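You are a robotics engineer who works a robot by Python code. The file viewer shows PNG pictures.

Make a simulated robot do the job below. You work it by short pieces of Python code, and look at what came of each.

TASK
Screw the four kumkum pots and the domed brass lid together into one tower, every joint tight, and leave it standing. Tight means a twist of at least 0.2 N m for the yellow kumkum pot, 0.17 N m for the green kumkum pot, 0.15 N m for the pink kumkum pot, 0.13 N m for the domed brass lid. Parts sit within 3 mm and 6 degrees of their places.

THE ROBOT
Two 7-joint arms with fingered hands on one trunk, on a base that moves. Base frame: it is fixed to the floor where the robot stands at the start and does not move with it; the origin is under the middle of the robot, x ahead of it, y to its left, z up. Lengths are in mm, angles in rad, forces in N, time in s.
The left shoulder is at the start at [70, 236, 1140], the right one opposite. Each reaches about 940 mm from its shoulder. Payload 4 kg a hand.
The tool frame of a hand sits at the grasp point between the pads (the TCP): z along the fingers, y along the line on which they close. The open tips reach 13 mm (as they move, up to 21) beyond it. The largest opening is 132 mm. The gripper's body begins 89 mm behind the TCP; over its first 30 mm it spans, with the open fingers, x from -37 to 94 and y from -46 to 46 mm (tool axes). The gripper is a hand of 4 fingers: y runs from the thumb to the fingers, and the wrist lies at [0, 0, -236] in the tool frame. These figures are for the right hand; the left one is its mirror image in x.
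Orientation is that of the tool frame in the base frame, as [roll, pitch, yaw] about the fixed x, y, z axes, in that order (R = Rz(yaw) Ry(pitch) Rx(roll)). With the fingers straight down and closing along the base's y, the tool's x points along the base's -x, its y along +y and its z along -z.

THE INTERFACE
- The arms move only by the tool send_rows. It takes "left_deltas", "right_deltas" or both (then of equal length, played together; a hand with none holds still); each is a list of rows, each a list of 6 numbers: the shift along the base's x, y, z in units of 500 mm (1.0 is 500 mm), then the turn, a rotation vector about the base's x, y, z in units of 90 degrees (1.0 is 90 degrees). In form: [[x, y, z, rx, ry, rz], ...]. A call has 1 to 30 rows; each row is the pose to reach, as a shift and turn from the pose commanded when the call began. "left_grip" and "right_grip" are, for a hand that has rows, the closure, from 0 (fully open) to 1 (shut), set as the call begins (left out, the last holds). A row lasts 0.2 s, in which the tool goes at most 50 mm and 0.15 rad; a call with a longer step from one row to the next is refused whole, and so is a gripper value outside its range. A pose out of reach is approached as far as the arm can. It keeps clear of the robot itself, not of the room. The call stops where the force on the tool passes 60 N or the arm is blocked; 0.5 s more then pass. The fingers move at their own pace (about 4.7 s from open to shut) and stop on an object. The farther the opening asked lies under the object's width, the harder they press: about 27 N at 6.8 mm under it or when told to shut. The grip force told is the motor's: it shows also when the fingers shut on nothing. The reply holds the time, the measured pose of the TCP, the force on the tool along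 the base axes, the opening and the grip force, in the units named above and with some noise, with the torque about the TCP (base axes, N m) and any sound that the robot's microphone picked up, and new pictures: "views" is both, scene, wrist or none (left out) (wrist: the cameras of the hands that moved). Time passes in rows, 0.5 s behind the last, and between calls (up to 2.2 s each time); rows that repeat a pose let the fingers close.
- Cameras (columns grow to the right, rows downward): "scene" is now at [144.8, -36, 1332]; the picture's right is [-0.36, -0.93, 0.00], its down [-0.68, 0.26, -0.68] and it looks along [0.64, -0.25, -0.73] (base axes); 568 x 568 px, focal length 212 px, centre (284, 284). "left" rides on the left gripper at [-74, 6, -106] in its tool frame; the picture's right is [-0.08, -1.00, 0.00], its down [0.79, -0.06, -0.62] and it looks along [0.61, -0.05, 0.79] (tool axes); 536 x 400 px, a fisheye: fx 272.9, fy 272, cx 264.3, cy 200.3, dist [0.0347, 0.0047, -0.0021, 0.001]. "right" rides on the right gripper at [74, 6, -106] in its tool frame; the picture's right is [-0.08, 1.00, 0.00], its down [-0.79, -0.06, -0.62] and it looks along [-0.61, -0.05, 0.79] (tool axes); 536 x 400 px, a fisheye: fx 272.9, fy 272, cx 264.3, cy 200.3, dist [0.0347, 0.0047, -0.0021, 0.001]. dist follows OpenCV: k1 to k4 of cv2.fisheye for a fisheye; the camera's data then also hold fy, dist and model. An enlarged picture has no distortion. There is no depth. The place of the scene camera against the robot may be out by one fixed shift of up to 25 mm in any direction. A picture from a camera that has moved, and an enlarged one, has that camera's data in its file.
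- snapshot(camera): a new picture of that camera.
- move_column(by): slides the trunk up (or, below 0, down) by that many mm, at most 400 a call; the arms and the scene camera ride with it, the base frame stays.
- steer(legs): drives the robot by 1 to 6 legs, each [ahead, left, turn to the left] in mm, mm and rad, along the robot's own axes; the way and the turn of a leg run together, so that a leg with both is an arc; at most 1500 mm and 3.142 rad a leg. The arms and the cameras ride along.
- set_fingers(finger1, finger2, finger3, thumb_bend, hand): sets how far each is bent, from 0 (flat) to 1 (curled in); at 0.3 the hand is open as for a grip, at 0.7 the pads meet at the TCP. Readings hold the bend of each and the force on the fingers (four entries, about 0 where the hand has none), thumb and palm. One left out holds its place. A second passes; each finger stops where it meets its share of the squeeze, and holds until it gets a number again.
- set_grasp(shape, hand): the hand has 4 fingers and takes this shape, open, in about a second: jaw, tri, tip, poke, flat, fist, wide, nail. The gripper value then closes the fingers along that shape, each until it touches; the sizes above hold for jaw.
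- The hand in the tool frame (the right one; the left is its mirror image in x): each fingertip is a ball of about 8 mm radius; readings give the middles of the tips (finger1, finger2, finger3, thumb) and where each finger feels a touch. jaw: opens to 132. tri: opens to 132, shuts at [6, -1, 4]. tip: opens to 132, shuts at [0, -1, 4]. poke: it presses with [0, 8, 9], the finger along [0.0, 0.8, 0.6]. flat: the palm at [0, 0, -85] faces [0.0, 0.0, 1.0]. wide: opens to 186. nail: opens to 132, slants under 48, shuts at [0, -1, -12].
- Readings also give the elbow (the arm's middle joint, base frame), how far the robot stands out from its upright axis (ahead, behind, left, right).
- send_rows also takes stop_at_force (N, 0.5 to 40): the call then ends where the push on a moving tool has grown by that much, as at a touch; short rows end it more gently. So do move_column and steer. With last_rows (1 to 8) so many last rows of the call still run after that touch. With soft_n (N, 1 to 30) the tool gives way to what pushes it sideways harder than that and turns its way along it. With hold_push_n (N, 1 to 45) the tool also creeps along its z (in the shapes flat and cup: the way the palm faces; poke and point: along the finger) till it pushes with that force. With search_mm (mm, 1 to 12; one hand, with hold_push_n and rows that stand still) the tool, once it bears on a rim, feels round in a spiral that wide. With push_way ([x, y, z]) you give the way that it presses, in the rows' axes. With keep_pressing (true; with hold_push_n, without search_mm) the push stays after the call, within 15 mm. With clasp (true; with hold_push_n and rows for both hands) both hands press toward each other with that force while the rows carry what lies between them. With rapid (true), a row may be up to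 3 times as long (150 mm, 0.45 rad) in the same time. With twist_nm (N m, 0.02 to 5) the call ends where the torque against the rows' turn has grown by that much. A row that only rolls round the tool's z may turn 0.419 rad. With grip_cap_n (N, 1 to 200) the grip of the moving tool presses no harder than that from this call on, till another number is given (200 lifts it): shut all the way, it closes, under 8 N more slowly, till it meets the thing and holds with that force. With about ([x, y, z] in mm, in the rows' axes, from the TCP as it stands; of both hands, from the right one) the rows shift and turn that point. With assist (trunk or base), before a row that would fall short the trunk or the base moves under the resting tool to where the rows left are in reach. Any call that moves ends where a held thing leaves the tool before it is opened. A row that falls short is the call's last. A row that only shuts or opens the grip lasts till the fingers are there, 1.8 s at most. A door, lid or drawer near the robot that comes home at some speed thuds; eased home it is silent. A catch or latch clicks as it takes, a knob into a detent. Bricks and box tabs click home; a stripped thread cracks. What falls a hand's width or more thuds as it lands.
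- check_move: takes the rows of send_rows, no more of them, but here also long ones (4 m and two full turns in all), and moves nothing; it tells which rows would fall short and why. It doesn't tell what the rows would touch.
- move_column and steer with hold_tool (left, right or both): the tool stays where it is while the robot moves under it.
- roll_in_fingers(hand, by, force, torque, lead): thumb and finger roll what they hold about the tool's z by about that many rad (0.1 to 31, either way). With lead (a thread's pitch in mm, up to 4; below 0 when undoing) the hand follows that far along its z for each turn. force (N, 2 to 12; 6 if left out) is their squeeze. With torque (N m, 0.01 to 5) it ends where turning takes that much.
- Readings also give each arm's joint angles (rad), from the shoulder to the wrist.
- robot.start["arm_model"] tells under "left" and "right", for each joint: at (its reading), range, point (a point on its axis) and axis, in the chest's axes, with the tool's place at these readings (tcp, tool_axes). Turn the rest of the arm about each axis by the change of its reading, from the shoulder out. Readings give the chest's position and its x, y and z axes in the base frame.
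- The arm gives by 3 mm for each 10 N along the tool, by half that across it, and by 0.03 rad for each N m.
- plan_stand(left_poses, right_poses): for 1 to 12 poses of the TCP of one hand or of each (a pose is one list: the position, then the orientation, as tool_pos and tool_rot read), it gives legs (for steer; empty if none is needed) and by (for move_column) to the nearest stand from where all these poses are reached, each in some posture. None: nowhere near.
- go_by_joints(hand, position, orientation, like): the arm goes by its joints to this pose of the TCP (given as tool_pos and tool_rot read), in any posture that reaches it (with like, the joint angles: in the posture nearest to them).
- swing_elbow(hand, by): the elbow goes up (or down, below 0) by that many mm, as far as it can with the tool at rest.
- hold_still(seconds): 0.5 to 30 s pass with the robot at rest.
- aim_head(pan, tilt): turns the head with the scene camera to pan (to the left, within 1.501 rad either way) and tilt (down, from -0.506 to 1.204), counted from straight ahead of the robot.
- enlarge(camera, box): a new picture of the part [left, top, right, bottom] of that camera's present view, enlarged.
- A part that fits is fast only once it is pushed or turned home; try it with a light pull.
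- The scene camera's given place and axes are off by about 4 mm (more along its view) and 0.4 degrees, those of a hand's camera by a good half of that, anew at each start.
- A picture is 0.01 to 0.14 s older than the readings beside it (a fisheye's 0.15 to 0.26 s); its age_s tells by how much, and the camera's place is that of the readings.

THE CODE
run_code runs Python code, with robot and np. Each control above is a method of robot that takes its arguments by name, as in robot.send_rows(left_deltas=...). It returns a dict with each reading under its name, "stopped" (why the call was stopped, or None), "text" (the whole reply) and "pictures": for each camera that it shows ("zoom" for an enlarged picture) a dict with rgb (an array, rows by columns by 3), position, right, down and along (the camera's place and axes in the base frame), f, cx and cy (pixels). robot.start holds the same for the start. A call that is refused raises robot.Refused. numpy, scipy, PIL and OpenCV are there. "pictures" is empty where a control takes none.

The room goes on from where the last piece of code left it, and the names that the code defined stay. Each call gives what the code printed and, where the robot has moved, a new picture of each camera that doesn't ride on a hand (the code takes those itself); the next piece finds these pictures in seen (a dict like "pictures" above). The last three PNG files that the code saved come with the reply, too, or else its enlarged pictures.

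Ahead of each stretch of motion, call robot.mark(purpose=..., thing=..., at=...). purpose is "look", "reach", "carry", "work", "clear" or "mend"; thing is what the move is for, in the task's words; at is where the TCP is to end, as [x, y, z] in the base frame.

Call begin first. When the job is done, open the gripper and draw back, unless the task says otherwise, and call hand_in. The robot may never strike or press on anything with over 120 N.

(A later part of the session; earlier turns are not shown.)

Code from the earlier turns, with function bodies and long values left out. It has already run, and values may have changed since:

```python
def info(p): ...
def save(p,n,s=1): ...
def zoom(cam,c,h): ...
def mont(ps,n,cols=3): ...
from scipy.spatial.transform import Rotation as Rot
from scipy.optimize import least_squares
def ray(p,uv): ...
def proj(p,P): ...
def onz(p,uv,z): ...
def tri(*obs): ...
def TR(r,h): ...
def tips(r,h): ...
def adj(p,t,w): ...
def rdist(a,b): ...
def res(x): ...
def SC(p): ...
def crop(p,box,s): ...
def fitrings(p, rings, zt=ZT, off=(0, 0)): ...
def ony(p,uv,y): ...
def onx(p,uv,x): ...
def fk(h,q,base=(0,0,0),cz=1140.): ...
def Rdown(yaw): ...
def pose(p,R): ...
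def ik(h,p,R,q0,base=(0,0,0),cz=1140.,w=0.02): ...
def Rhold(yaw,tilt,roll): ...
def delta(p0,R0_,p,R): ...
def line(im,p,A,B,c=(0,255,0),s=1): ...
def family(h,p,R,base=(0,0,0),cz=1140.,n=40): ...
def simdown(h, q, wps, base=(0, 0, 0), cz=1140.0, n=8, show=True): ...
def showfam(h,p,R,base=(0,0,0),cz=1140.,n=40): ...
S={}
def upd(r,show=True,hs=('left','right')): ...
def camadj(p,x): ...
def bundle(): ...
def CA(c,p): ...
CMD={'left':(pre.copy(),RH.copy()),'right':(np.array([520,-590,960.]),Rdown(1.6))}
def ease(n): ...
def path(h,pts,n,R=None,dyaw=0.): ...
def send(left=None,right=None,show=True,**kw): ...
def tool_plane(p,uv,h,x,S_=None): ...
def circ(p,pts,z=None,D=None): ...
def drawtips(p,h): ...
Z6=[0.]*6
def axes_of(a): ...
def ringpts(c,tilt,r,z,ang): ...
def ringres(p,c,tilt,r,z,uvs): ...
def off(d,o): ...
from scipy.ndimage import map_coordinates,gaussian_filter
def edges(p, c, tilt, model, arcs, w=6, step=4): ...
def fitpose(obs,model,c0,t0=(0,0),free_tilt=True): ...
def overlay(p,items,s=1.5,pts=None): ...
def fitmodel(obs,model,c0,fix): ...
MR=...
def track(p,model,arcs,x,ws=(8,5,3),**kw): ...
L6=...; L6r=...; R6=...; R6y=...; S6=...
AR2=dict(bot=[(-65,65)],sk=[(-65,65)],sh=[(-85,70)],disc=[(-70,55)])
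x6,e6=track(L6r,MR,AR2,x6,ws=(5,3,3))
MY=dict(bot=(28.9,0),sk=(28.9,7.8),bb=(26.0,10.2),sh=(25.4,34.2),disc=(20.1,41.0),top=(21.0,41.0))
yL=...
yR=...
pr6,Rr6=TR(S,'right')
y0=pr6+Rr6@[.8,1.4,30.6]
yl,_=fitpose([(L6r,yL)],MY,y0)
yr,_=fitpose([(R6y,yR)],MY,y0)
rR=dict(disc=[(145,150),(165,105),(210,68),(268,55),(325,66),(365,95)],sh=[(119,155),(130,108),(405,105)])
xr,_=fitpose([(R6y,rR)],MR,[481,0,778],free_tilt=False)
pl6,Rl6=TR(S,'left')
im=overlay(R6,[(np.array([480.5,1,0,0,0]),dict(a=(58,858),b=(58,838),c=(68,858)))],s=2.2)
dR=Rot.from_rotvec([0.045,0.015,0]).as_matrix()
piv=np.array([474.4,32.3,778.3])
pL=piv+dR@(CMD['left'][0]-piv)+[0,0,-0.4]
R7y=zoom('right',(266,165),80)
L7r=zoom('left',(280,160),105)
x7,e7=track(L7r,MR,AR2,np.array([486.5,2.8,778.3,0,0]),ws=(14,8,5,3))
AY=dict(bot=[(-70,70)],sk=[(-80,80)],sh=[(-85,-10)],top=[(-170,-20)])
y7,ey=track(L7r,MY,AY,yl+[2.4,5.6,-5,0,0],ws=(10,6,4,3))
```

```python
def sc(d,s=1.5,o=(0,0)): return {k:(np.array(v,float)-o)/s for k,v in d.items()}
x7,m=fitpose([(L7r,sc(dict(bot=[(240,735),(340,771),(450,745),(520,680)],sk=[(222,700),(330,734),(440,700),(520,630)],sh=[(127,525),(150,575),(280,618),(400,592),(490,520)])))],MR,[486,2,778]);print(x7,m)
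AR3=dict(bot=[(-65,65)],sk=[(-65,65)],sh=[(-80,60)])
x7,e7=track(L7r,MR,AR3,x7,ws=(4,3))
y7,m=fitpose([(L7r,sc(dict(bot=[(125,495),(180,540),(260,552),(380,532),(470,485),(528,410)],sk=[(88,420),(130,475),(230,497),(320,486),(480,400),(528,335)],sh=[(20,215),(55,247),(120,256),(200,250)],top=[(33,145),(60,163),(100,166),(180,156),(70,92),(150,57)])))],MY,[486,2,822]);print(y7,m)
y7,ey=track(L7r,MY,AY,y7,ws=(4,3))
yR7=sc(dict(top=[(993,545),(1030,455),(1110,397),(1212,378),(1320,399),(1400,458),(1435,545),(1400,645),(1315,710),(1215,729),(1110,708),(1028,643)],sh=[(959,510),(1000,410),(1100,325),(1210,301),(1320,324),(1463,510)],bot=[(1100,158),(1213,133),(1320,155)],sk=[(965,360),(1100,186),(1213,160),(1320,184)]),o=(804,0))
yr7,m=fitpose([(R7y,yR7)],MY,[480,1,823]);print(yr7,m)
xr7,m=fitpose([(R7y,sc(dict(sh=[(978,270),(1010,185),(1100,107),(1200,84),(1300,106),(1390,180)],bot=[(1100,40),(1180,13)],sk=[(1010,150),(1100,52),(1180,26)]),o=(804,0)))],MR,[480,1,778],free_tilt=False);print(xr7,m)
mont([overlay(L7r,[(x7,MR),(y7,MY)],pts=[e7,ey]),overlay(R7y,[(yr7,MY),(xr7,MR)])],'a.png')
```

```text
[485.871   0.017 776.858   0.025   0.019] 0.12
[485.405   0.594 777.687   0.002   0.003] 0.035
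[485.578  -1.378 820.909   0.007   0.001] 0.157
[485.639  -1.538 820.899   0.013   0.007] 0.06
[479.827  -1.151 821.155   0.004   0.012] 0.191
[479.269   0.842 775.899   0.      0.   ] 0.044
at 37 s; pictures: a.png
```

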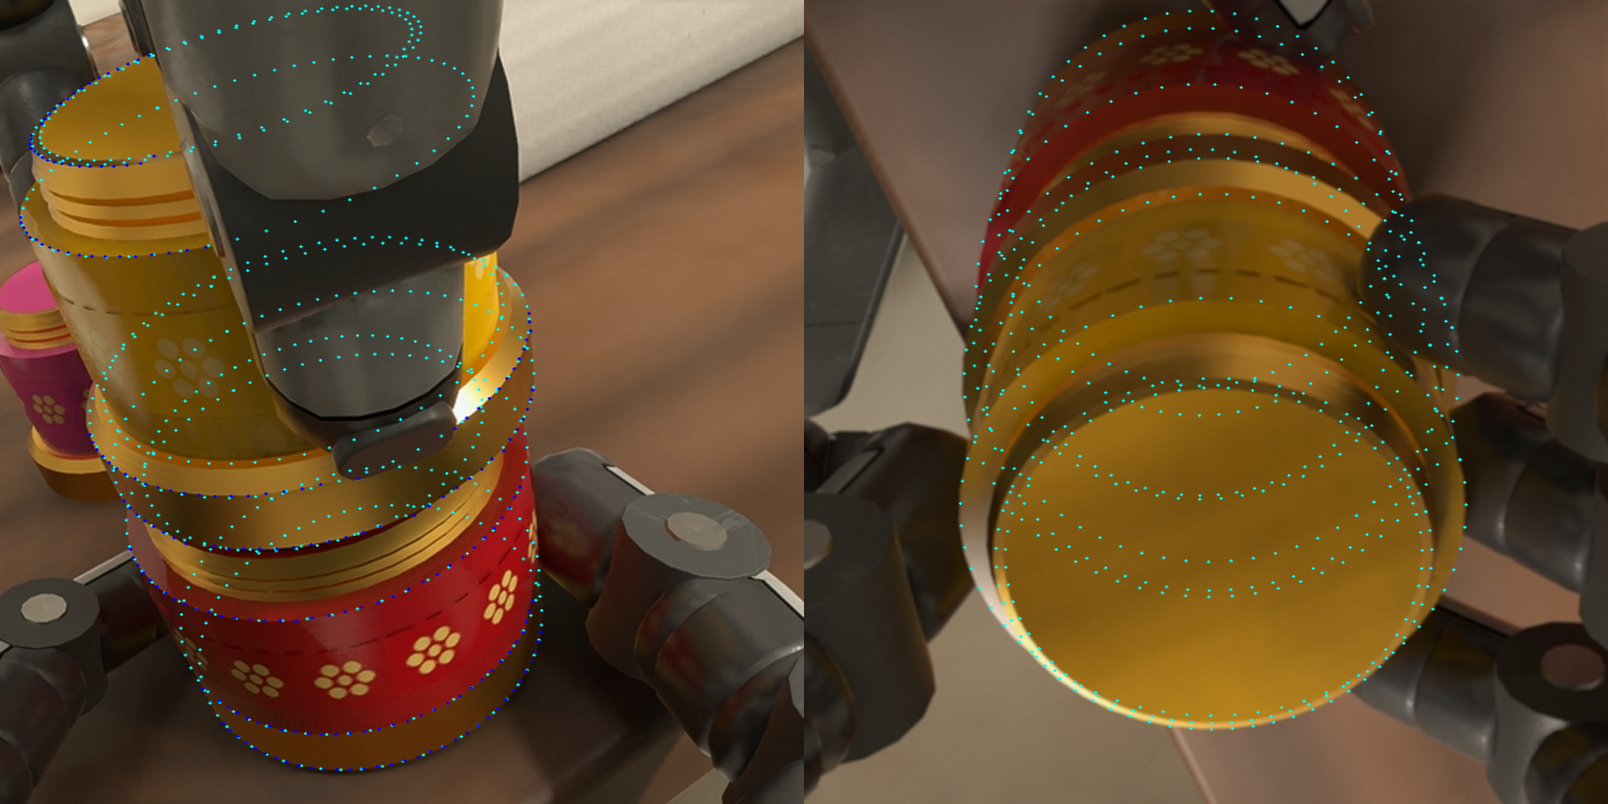

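```python
robot.mark(purpose='carry',thing='yellow kumkum pot',at=[479,3,846])
def rel(*ds): return [[float(v) for v in np.r_[np.array(d[:3])/500,0,0,(d[3] if len(d)>3 else 0)/(np.pi/2)]] for d in ds]
c0=CMD['right']
r=send(right=rel((-.3,2.1,-1),(-.3,2.1,-2.5),*[(-.3,2.1,-z) for z in (4,5.5,7,8.5,10,11.5)]),stop_at_force=3)
print(c0[0],S['left_fingertips'],S['right_fingertips'])
def gtrack(p,model,arcs,x,span=(3,3,3),step=.75,**kw):
    # coarse search over shifts by edge strength, then refine
    im=gaussian_filter(p['rgb'].astype(float),(1.5,1.5,0));gy_,gx_=np.gradient(im,axis=(0,1))
    u,v,a=axes_of([x[3],x[4],1]);d=p['position']-x[:3];a0=np.arctan2(d@v,d@u);Pts=[];P2=[]
    for k,al in arcs.items():
        ang=a0+np.radians(np.concatenate([np.arange(s,t,5) for s,t in al]));Pts.append(ringpts(x[:3],x[3:5],*model[k],ang));P2.append(ringpts(x[:3],x[3:5],*model[k],ang+.01))
    Pts=np.vstack(Pts);t=proj(p,np.vstack(P2))-proj(p,Pts);t/=np.linalg.norm(t,axis=1)[:,None];best=(-1,None)
    for dx in np.arange(-span[0],span[0]+.01,step):
        for dy in np.arange(-span[1],span[1]+.01,step):
            for dz in np.arange(-span[2],span[2]+.01,step/2):
                uv=proj(p,Pts+[dx,dy,dz]).astype(int);uv[:,0]=uv[:,0].clip(0,im.shape[1]-1);uv[:,1]=uv[:,1].clip(0,im.shape[0]-1)
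                g=np.linalg.norm(gx_[uv[:,1],uv[:,0]]*t[:,1:2]-gy_[uv[:,1],uv[:,0]]*t[:,0:1],axis=1);s=np.sqrt(g).mean()
                if s>best[0]: best=(s,[dx,dy,dz,0,0])
    return track(p,model,arcs,x+best[1],ws=(4,3,3),**kw)
L8=zoom('left',(280,160),105);R8=zoom('right',(266,165),80)
x8,e8=gtrack(L8,MR,AR3,x7);y8,ey=gtrack(L8,MY,AY,np.r_[x8[:2],x8[2]+36,0,0],span=(3,3,4.5));print(y8-x8)
mont([overlay(L8,[],pts=[e8,ey]),overlay(R8,[])],'a.png')
```

```text
t 39.3 stopped stopped in row 7 (right hand): the force on the tool changed by as much as was asked; the commanded pose now lies on the row's line, as far along as the tool got ["right joints allow a turn about the tool's z of: [5.934, -0.349]", "stopped in row 7 (right hand): the force on the tool changed by as much as was asked; the commanded pose now lies on the row's line, as far along as the tool got"] base [1.7, 1.6, 0.006] cz [3.0, 0.4, 1239.8]
  left [481.1, 2.9, 806.4] [1.924, 1.259, 1.387] F [-0.3, 1.4, -0.2] M [-0.04, 0.05, 0.0] gap 126.9 12.9 
    q [0.26, 0.618, -1.48, 1.819, 0.859, -0.138, 1.74] elb [150.1, 412.1, 950.9] ff [0.0, 0.0, 13.4, 0.0, 13.0, 0.0]
  right [477.9, 3.7, 847.4] [3.14, 0.0, 1.303] F [0.6, -1.3, 0.9] M [0.02, -0.02, -0.01] gap 40.5 12.2 
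    q [1.717, 0.122, -2.011, 1.674, -1.136, 0.098, -2.904] elb [417.0, -248.1, 1274.8] ff [2.0, 8.0, 1.0, 0.1, 10.1, 0.1]
[479.34    1.691 853.   ] [[-23.0, 104.9, -12.9], [0.3, 100.3, -11.5], [22.6, 30.2, 7.5], [-0.7, -34.5, 2.7]] [[22.5, 24.5, 5.2], [-0.3, 31.9, 5.6], [-23.0, 22.0, 3.8], [0.2, -31.4, 4.1]]
[485.246   1.24  777.349   0.006   0.01 ] 0.017
[485.835   1.405 814.609   0.015   0.014] 0.082
[ 0.588  0.165 37.26   0.009  0.004]
at 39 s; pictures: scene, a.png
```

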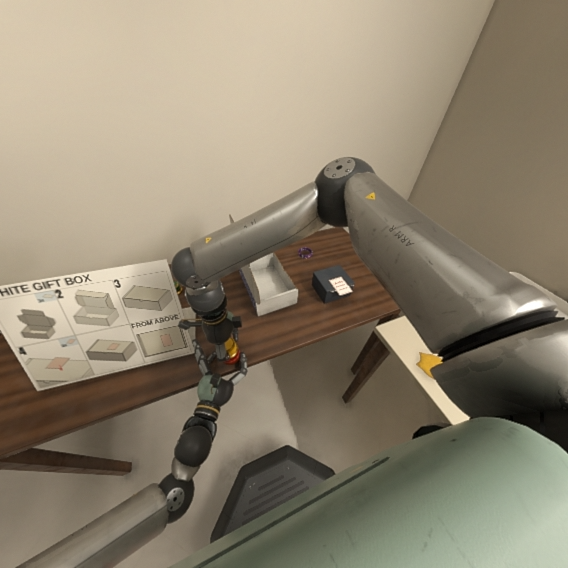

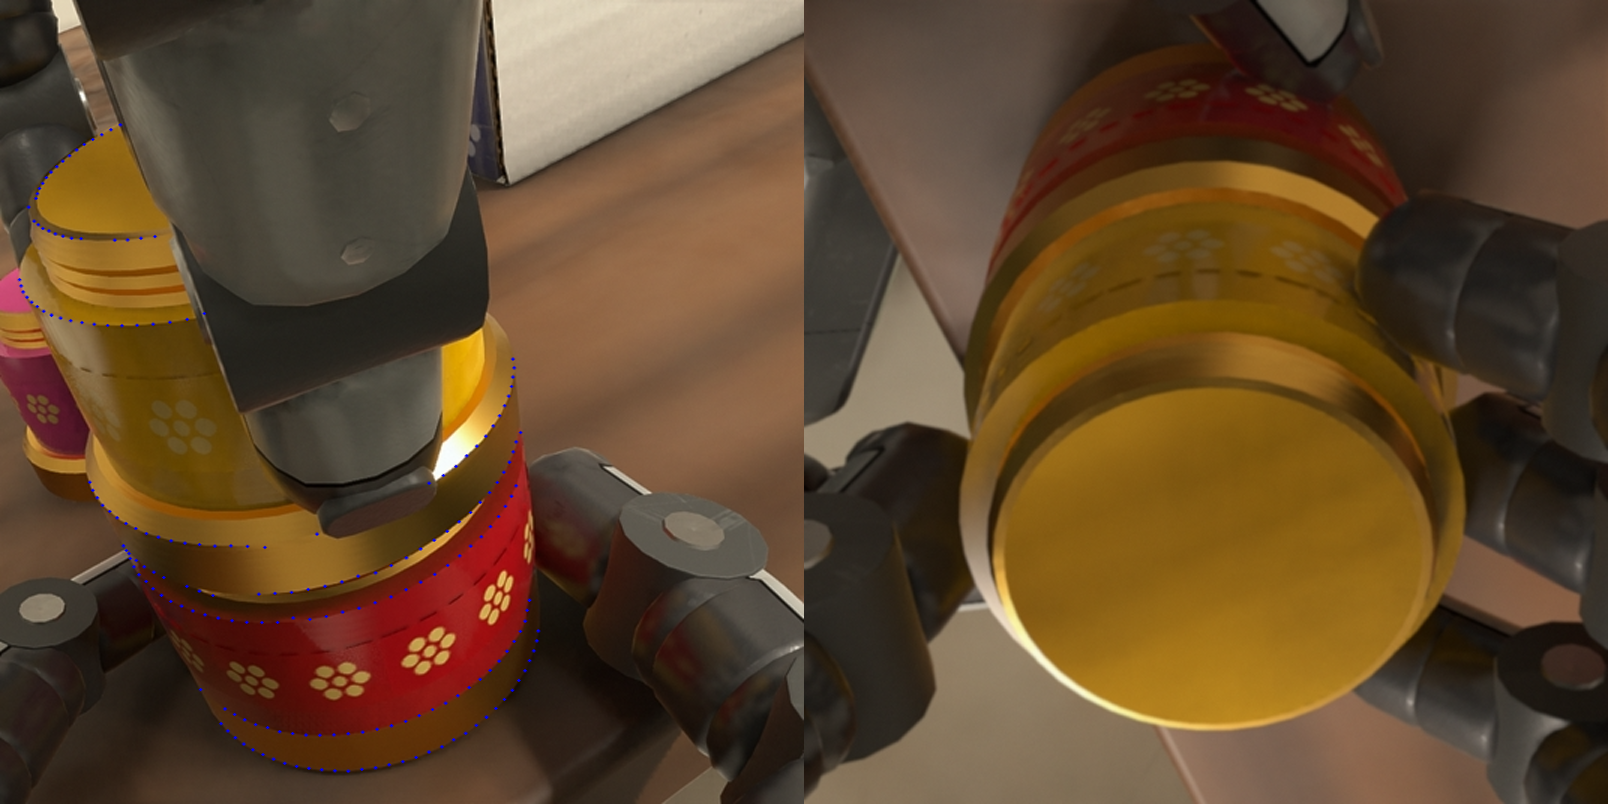

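```python
robot.mark(purpose='work',thing='yellow kumkum pot',at=[478,3,843])
def centre_tool(R_):
    t=[x for x in S['right_touch'] if x]
    s=least_squares(lambda c:[np.hypot(p[0]-c[0],p[1]-c[1])-c[2] for p in t]+[.3*(c[2]-R_),.1*c[0]],[0,0,R_]);return s.x
print(S['right_touch'],centre_tool(25.4))
def turn(n,step,tw,push=3.5,g=(0,0),shift=(0,0),show=True):
    ab=TR(S,'right')[1]@[g[0],g[1],0]
    rows=rel(*[(shift[0],shift[1],0,-step*(i+1)) for i in range(n)]);j0=S['right_joint angles'][6]
    kw=dict(hold_push_n=push,twist_nm=tw)
    try: r=send(right=rows,about=[float(v) for v in ab],show=show,**kw)
    except robot.Refused as e:
        print('refused',e);r=send(right=rel(*[(0,0,0,-step*(i+1)) for i in range(n)]),show=show,**kw)
    print('turned',round(S['right_joint angles'][6]-j0,3),S['right_fingertips'],S['left_fingertips'][2:]);return r
r=turn(17,0.2,0.13,g=(0.4,1.0),shift=(0,-0.4))
L9=zoom('left',(280,160),105);R9=robot.snapshot(camera='right')['pictures']['right'];S9=zoom('scene',(222,345),36);L9f=robot.snapshot(camera='left')['pictures']['left']
mont([L9,R9,S9,L9f],'a.png',2)
```

```text
[[19.2, 19.5, 5.3], [0.1, 26.3, 5.2], [-18.6, 16.8, 4.6], [0.7, -23.7, 3.8]] [ 1.485  1.406 25.175]
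t 43.2 stopped None ["right joints allow a turn about the tool's z of: [2.618, -3.665]"] base [1.7, 1.6, 0.006] cz [2.9, 0.4, 1239.9]
  left [481.0, 2.5, 806.5] [1.914, 1.255, 1.375] F [0.9, -3.5, -0.7] M [0.08, -0.07, -0.01] gap 126.9 12.7 
    q [0.262, 0.616, -1.48, 1.815, 0.857, -0.136, 1.738] elb [151.0, 410.5, 950.0] ff [0.1, 0.0, 11.6, 0.0, 14.2, 0.1]
  right [482.4, 3.3, 846.0] [3.136, 0.002, -2.096] F [0.7, 3.5, 2.3] M [0.04, 0.04, 0.04] gap 40.2 12.4 
    q [1.431, 0.188, -1.63, 1.583, -1.482, -0.136, 0.346] elb [413.9, -269.9, 1190.2] ff [2.3, 8.9, 1.2, 0.0, 10.0, 0.0]
turned 3.25 [[22.5, 24.5, 5.2], [-0.3, 31.9, 5.6], [-23.0, 22.0, 3.8], [0.2, -31.4, 4.1]] [[22.6, 30.2, 7.5], [-0.7, -34.5, 2.7]]
at 43 s; pictures: scene, a.png
```

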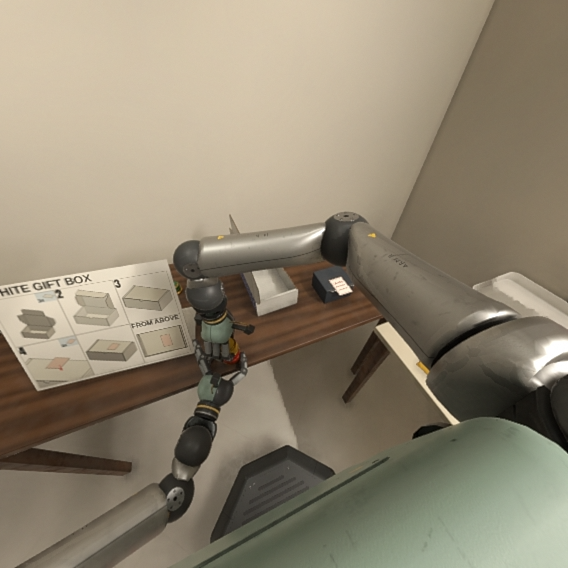

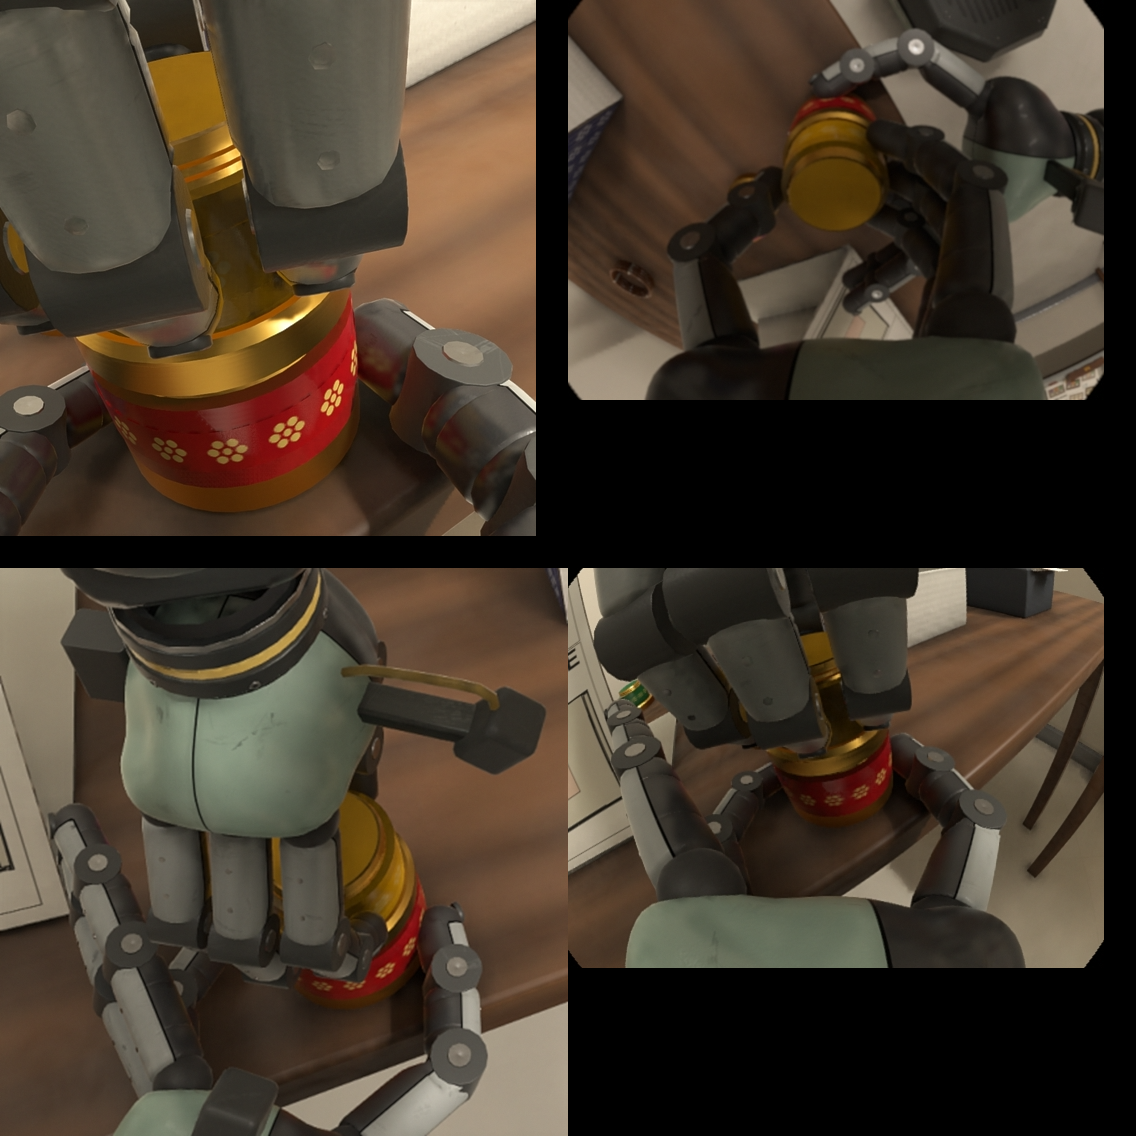

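```python
AYb=dict(bot=[(-70,70)],sk=[(-70,60)])
x9,e=gtrack(L9,MR,AR3,x8,span=(2,2,2));y9,ey=gtrack(L9,MY,AYb,np.r_[x9[:2],x9[2]+35.5,x9[3:]],span=(1.5,1.5,1.5),free_tilt=False);print(y9-x9)
r=turn(27,0.09,0.09,g=(0.4,1.0),shift=(0,1.0))
L10=zoom('left',(275,185),80);R10=robot.snapshot(camera='right')['pictures']['right'];S10=zoom('scene',(222,345),36);L10f=robot.snapshot(camera='left')['pictures']['left']
mont([L10,R10,S10,L10f],'a.png',2)
```

```text
[484.937   1.582 778.079  -0.     -0.012] 0.035
[483.981   1.403 815.978  -0.     -0.012] 0.063
[-0.955 -0.178 37.899  0.     0.   ]
t 49.0 stopped None ["right joints allow a turn about the tool's z of: [0.175, -6.109]"] base [1.7, 1.6, 0.006] cz [2.8, 0.3, 1239.9]
  left [479.6, 1.6, 805.3] [1.92, 1.257, 1.382] F [-1.3, -0.5, 0.8] M [-0.01, -0.02, -0.04] gap 126.8 12.7 
    q [0.26, 0.62, -1.48, 1.817, 0.859, -0.136, 1.74] elb [152.2, 408.9, 948.6] ff [0.0, 0.1, 12.6, 0.0, 13.0, 0.0]
  right [479.2, 3.6, 844.3] [-3.135, 0.0, 1.758] F [1.3, -1.0, 3.8] M [-0.01, 0.0, 0.0] gap 40.2 11.8 
    q [1.433, 0.185, -1.639, 1.588, -1.484, -0.136, 2.784] elb [414.1, -267.0, 1188.7] ff [2.6, 8.8, 0.8, 0.0, 10.9, 0.0]
turned 2.438 [[22.5, 24.5, 5.2], [0.2, 31.9, 4.7], [-22.3, 22.4, 4.6], [0.2, -31.4, 4.1]] [[22.6, 30.2, 7.5], [-0.7, -34.5, 2.7]]
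at 49 s; pictures: scene, a.png
```

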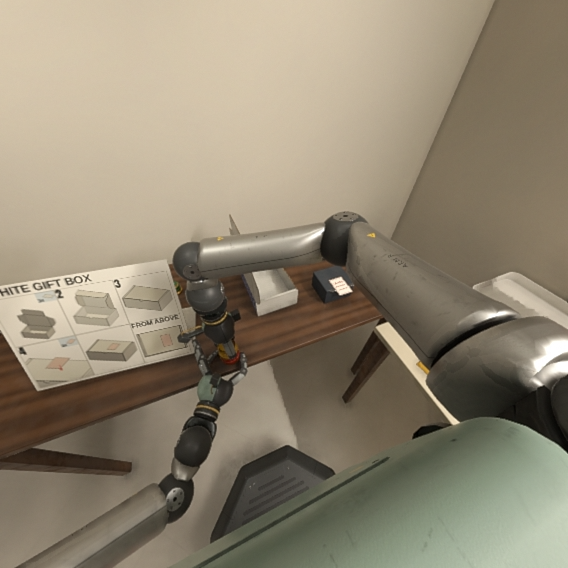

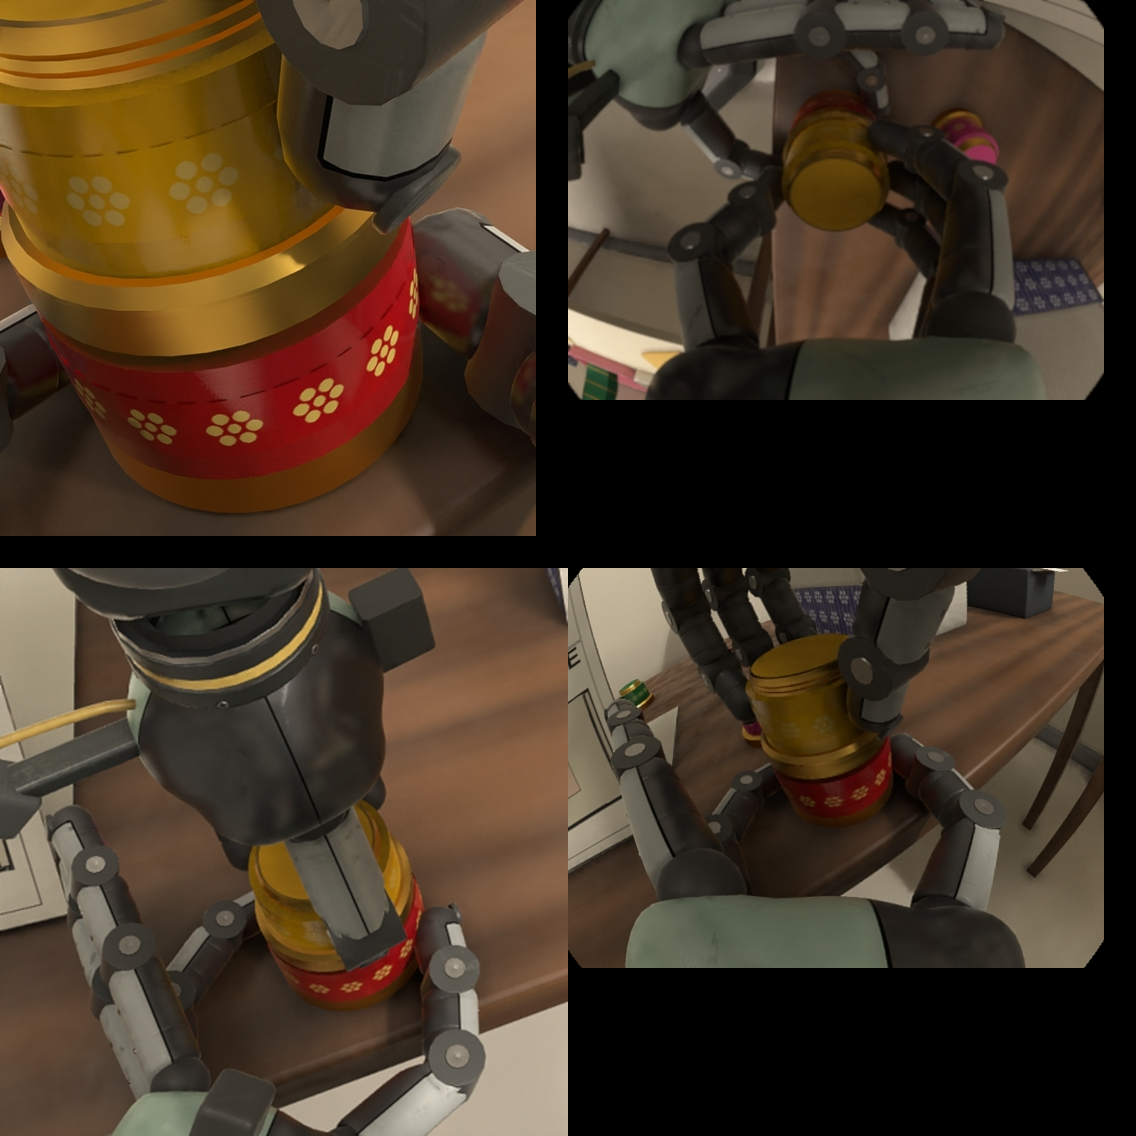

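```python
x10,e=gtrack(L10,MR,AR3,x8,span=(3,3,3));y10,ey=gtrack(L10,MY,dict(bot=[(-70,70)],sk=[(-80,50)],sh=[(-40,20)]),np.r_[x10[:2],x10[2]+34.5,x10[3:]],span=(1.5,1.5,1.5));print(y10-x10)
mont([overlay(L9,[]),overlay(L10,[],pts=[e,ey])],'a.png')
```

```text
[484.199   0.883 778.482  -0.001   0.002] 0.028
[484.702   0.794 813.944   0.001   0.001] 0.058
[ 0.504 -0.089 35.462  0.003 -0.001]
at 49 s; pictures: a.png
```

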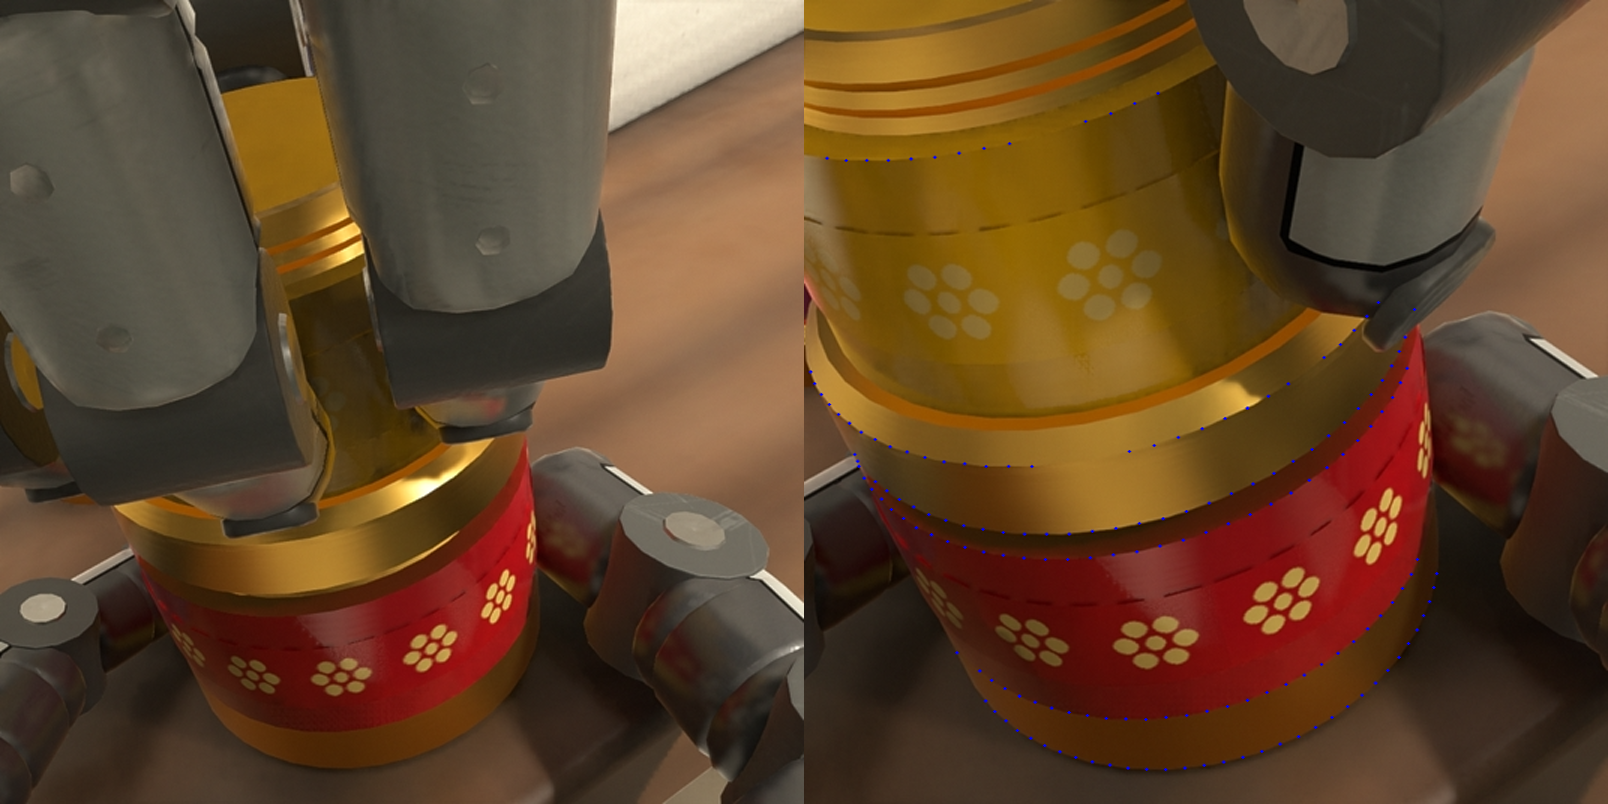

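```python
robot.mark(purpose='work',thing='yellow kumkum pot',at=[479,3,843])
def unwind(ang,grip,lift,dxy=(0,0),dz=0):
    n=int(np.ceil(ang/0.38))+1;a=np.r_[0.3,np.ones(n-2),0.7];a=np.cumsum(a)/a.sum()*ang
    z=np.full(n,float(lift));z[0]=lift*.6;z[-1]=dz;z[-2]=lift*.6+dz*.4
    return send(right=[Z6]+rel(*[(dxy[0]*t/ang,dxy[1]*t/ang,zz,t) for zz,t in zip(z,a)]),right_grip=grip)
r=unwind(5.7,0.53,25)
if not r['stopped']:
    r=send(right=[Z6],right_grip=0.8);print(S['right_fingertips'],S['right_touch'],centre_tool(25.3))
    L11=zoom('left',(275,185),80);R11=robot.snapshot(camera='right')['pictures']['right'];mont([L11,R11],'a.png')
```

```text
Traceback (most recent call last):
  File "code38", line 7, in <module>
    r=unwind(5.7,0.53,25)
  File "code38", line 6, in unwind
    return send(right=[Z6]+rel(*[(dxy[0]*t/ang,dxy[1]*t/ang,zz,t) for zz,t in zip(z,a)]),right_grip=grip)
  File "code19", line 17, in send
    r=upd(robot.send_rows(**kw),show)
          ~~~~~~~~~~~~~~~^^^^^^
Refused: row 3 steps farther than a row can; nothing moved
at 49 s; pictures: scene
```

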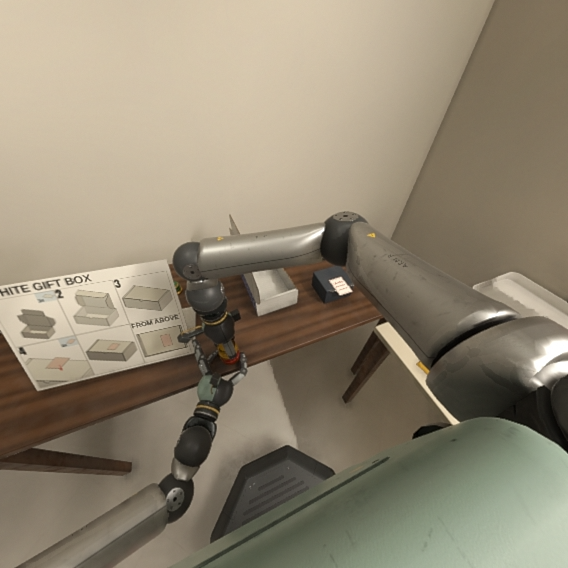

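```python
def unwind(ang,grip,lift,dxy=(0,0),dz=0):
    n=int(np.ceil((ang-0.42)/0.39))
    w=[(0,0,lift*.5,.07),(0,0,lift,.21)]+[(0,0,lift,.21+(ang-.42)*(i+1)/n) for i in range(n)]+[(dxy[0]/2,dxy[1]/2,(lift+dz)*.5,ang-.07),(dxy[0],dxy[1],dz,ang)]
    return send(right=[Z6]+rel(*w),right_grip=grip)
r=unwind(5.7,0.53,25)
if not r['stopped']:
    r=send(right=[Z6],right_grip=0.8);print(S['right_fingertips'],S['right_touch'],centre_tool(25.3))
    L11=zoom('left',(275,185),80);R11=robot.snapshot(camera='right')['pictures']['right'];mont([L11,R11],'a.png')
```

```text
t 54.2 stopped None ["right joints allow a turn about the tool's z of: [5.934, -0.524]"] base [1.7, 1.6, 0.006] cz [4.4, 1.0, 1239.0]
  left [479.9, 1.7, 805.4] [1.921, 1.258, 1.384] F [0.7, 0.7, 0.2] M [-0.01, 0.01, -0.02] gap 126.8 12.7 
    q [0.26, 0.62, -1.48, 1.82, 0.859, -0.14, 1.74] elb [151.2, 413.5, 952.1] ff [0.0, 0.1, 12.7, 0.0, 12.9, 0.1]
  right [479.4, 3.4, 844.5] [-3.136, 0.006, 1.176] F [-0.2, 0.1, 0.5] M [0.01, 0.02, 0.03] gap 61.9 0.0 
    q [1.946, -0.03, -2.335, 1.719, -0.763, 0.272, -2.606] elb [399.0, -202.3, 1346.3] ff [0.0, 0.1, 0.0, 0.0, 0.0, 0.0]
t 55.5 stopped None ["right joints allow a turn about the tool's z of: [5.934, -0.524]"] base [1.7, 1.6, 0.006] cz [4.1, 1.0, 1239.0]
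  left [480.1, 1.6, 805.8] [1.92, 1.258, 1.382] F [1.5, -0.9, 0.1] M [-0.02, 0.01, 0.07] gap 126.8 12.8 
    q [0.262, 0.618, -1.48, 1.819, 0.859, -0.14, 1.74] elb [151.4, 410.7, 948.8] ff [0.0, 0.0, 12.9, 0.0, 13.0, 0.0]
  right [479.0, 3.5, 844.8] [-3.138, 0.005, 1.173] F [-1.0, -0.1, 1.2] M [0.0, -0.01, -0.03] gap 40.5 11.8 
    q [1.946, -0.028, -2.334, 1.719, -0.763, 0.272, -2.602] elb [399.0, -202.3, 1346.3] ff [2.4, 6.5, 0.6, 0.1, 10.3, 0.0]
[[23.4, 26.1, 4.4], [-0.3, 33.5, 6.1], [-23.2, 22.6, 3.4], [0.3, -30.4, 2.9]] [[18.6, 21.0, 4.8], [0.3, 27.4, 5.8], [-16.8, 19.1, 3.6], [-0.1, -23.1, 3.8]] [ 1.842  2.11  25.275]
at 56 s; pictures: scene, a.png
```

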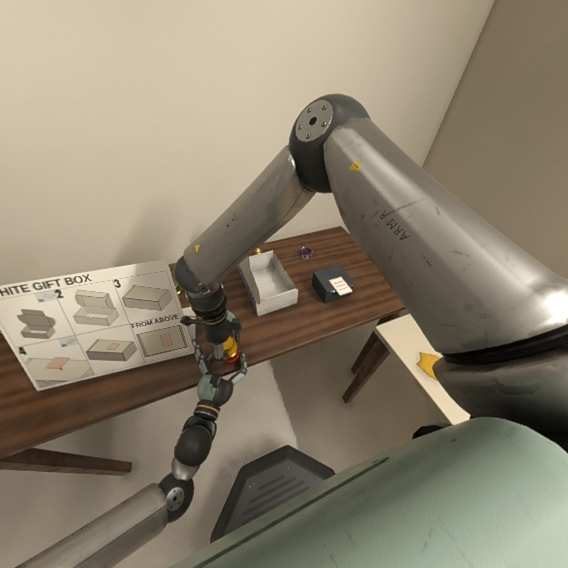

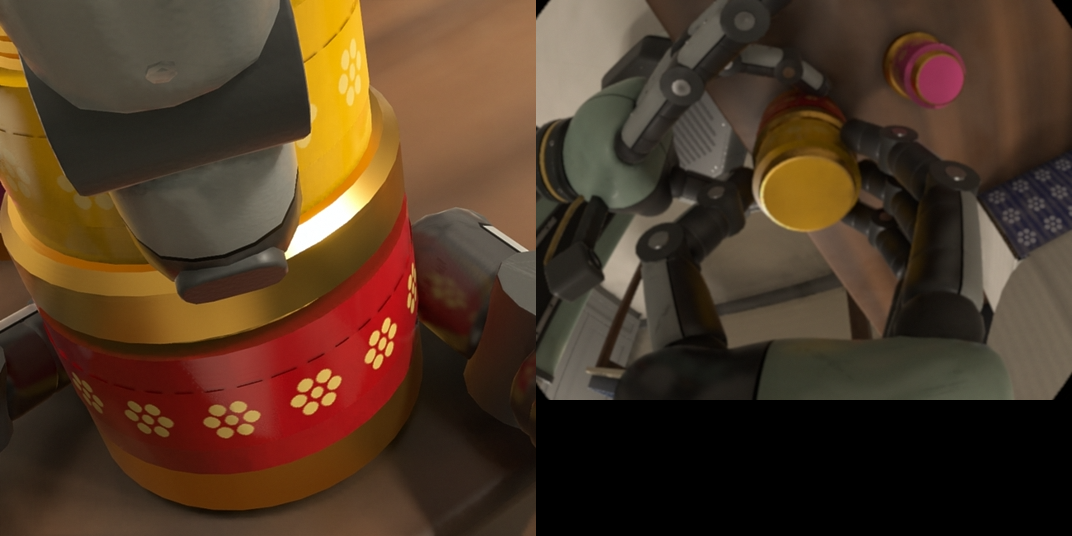

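```python
r=turn(30,0.11,0.09,g=(1.2,1.7),shift=(0,0))
L12=zoom('left',(275,185),80);R12=robot.snapshot(camera='right')['pictures']['right']
x12,e=gtrack(L12,MR,AR3,x10,span=(3,3,3));y12,ey=gtrack(L12,MY,dict(bot=[(-70,70)],sk=[(-80,70)]),np.r_[x12[:2],x12[2]+34.5,x12[3:]],span=(1.5,1.5,1.5),free_tilt=False);print(y12-x12)
mont([overlay(L12,[],pts=[e,ey]),R12],'a.png')
```

```text
t 61.9 stopped None ["right joints allow a turn about the tool's z of: [2.618, -3.84]"] base [1.7, 1.6, 0.006] cz [4.1, 0.7, 1239.1]
  left [481.0, 0.6, 806.0] [1.92, 1.256, 1.38] F [0.4, -2.0, 0.6] M [0.02, -0.03, -0.07] gap 126.8 13.4 
    q [0.262, 0.618, -1.48, 1.817, 0.857, -0.138, 1.74] elb [151.4, 410.7, 948.8] ff [0.0, 0.0, 12.3, 0.1, 14.1, 0.1]
  right [482.9, 4.9, 843.0] [3.133, 0.004, -2.123] F [-1.2, 2.6, 4.6] M [0.05, 0.08, 0.06] gap 40.0 11.6 
    q [1.566, 0.168, -1.822, 1.609, -1.312, -0.014, 0.422] elb [419.4, -262.3, 1230.9] ff [3.0, 8.3, 1.3, 0.0, 10.1, 0.0]
turned 3.024 [[23.4, 26.1, 4.4], [-0.3, 33.5, 6.1], [-23.2, 22.0, 4.2], [0.3, -30.4, 2.9]] [[22.6, 30.2, 7.5], [-0.7, -34.5, 2.7]]
[484.809   0.731 777.395  -0.004  -0.001] 0.027
[484.613   0.737 812.568  -0.004  -0.001] 0.055
[-0.196  0.006 35.173  0.     0.   ]
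at 62 s; pictures: scene, a.png
```

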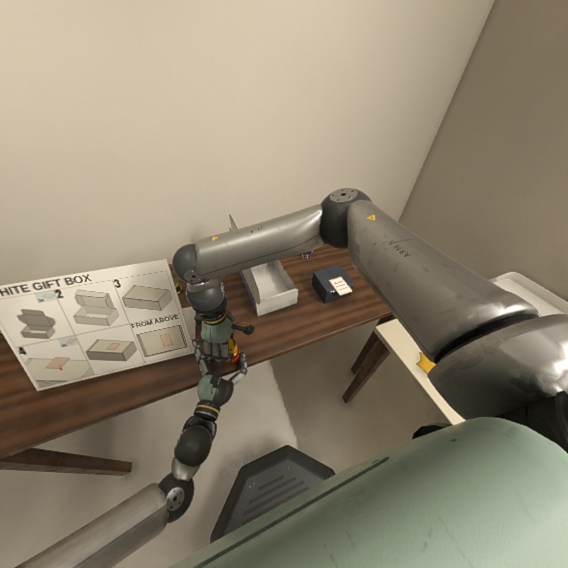

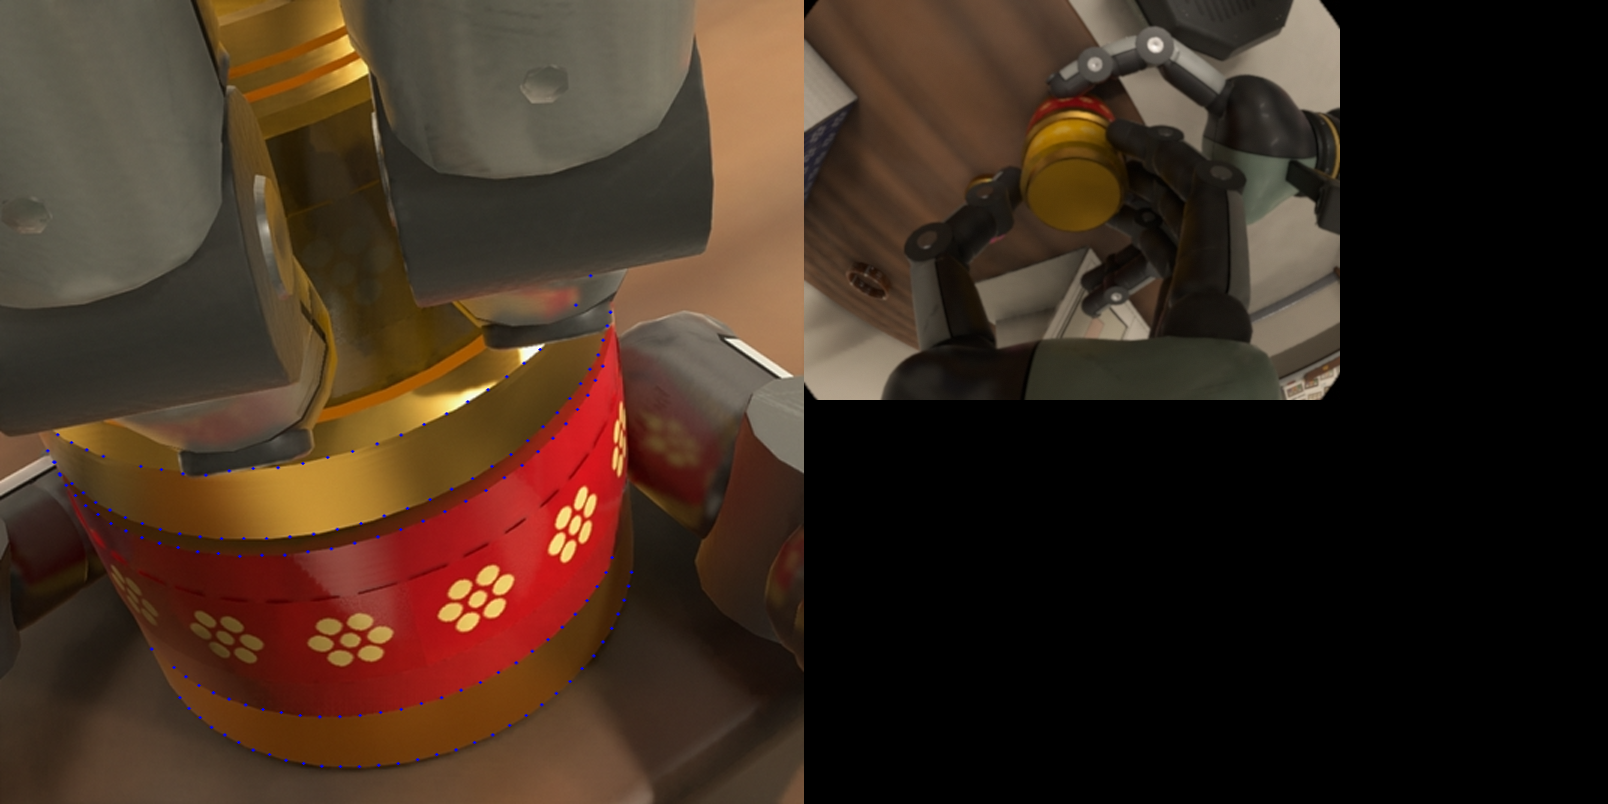

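```python
def gapfit(p,x,model,e,k='bot'):
    a=axes_of([x[3],x[4],1])[2]
    s=least_squares(lambda h:ringres(p,x[:3]+h[0]*a,x[3:5],*model[k],e[k]),[35.],loss='cauchy',f_scale=.2);return s.x[0].round(2)
print(gapfit(L12,x12,MY,ey))
for p_,x_,y_ in((L8,x8,y8),(L9,x9,y9),(L10,x10,y10)): print(gapfit(p_,x_,MY,edges(p_,y_[:3],y_[3:],MY,dict(bot=[(-60,60)]),w=3)))
r=turn(27,0.09,0.08,g=(1.2,1.7),shift=(-0.5,1.0))
L13=zoom('left',(275,185),80);R13=robot.snapshot(camera='right')['pictures']['right']
x13,e=gtrack(L13,MR,AR3,x10,span=(3,3,3));y13,ey=gtrack(L13,MY,dict(bot=[(-70,70)],sk=[(-80,70)]),np.r_[x13[:2],x13[2]+34.5,x13[3:]],span=(1.5,1.5,1.5),free_tilt=False);print(y13-x13,gapfit(L13,x13,MY,ey))
mont([overlay(L13,[]),R13],'a.png')
```

```text
35.03
37.88
36.85
36.09
t 67.8 stopped None ["right joints allow a turn about the tool's z of: [0.175, -6.283]"] base [1.7, 1.6, 0.006] cz [4.0, 0.7, 1239.0]
  left [480.3, 2.8, 804.5] [1.92, 1.256, 1.381] F [0.2, 0.1, -0.1] M [0.0, -0.06, -0.05] gap 126.6 13.0 
    q [0.262, 0.62, -1.48, 1.819, 0.857, -0.138, 1.74] elb [152.1, 410.6, 950.5] ff [0.1, 0.0, 13.1, 0.0, 12.5, 0.0]
  right [479.3, 2.6, 842.2] [-3.137, 0.004, 1.731] F [0.3, -0.5, 3.1] M [0.03, -0.02, 0.06] gap 38.7 12.1 
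    q [1.428, 0.187, -1.637, 1.588, -1.484, -0.143, 2.812] elb [414.4, -269.9, 1188.2] ff [2.6, 8.0, 0.8, 0.0, 11.1, 0.0]
turned 2.39 [[23.4, 26.1, 4.4], [-0.5, 32.9, 4.8], [-23.2, 22.0, 4.2], [0.3, -30.2, 4.2]] [[22.6, 30.2, 7.5], [-0.7, -34.5, 2.7]]
[485.978   1.949 777.464   0.004  -0.003] 0.021
[485.759   1.987 812.186   0.004  -0.003] 0.051
[-0.219  0.038 34.723  0.     0.   ] 34.24
at 68 s; pictures: scene, a.png
```

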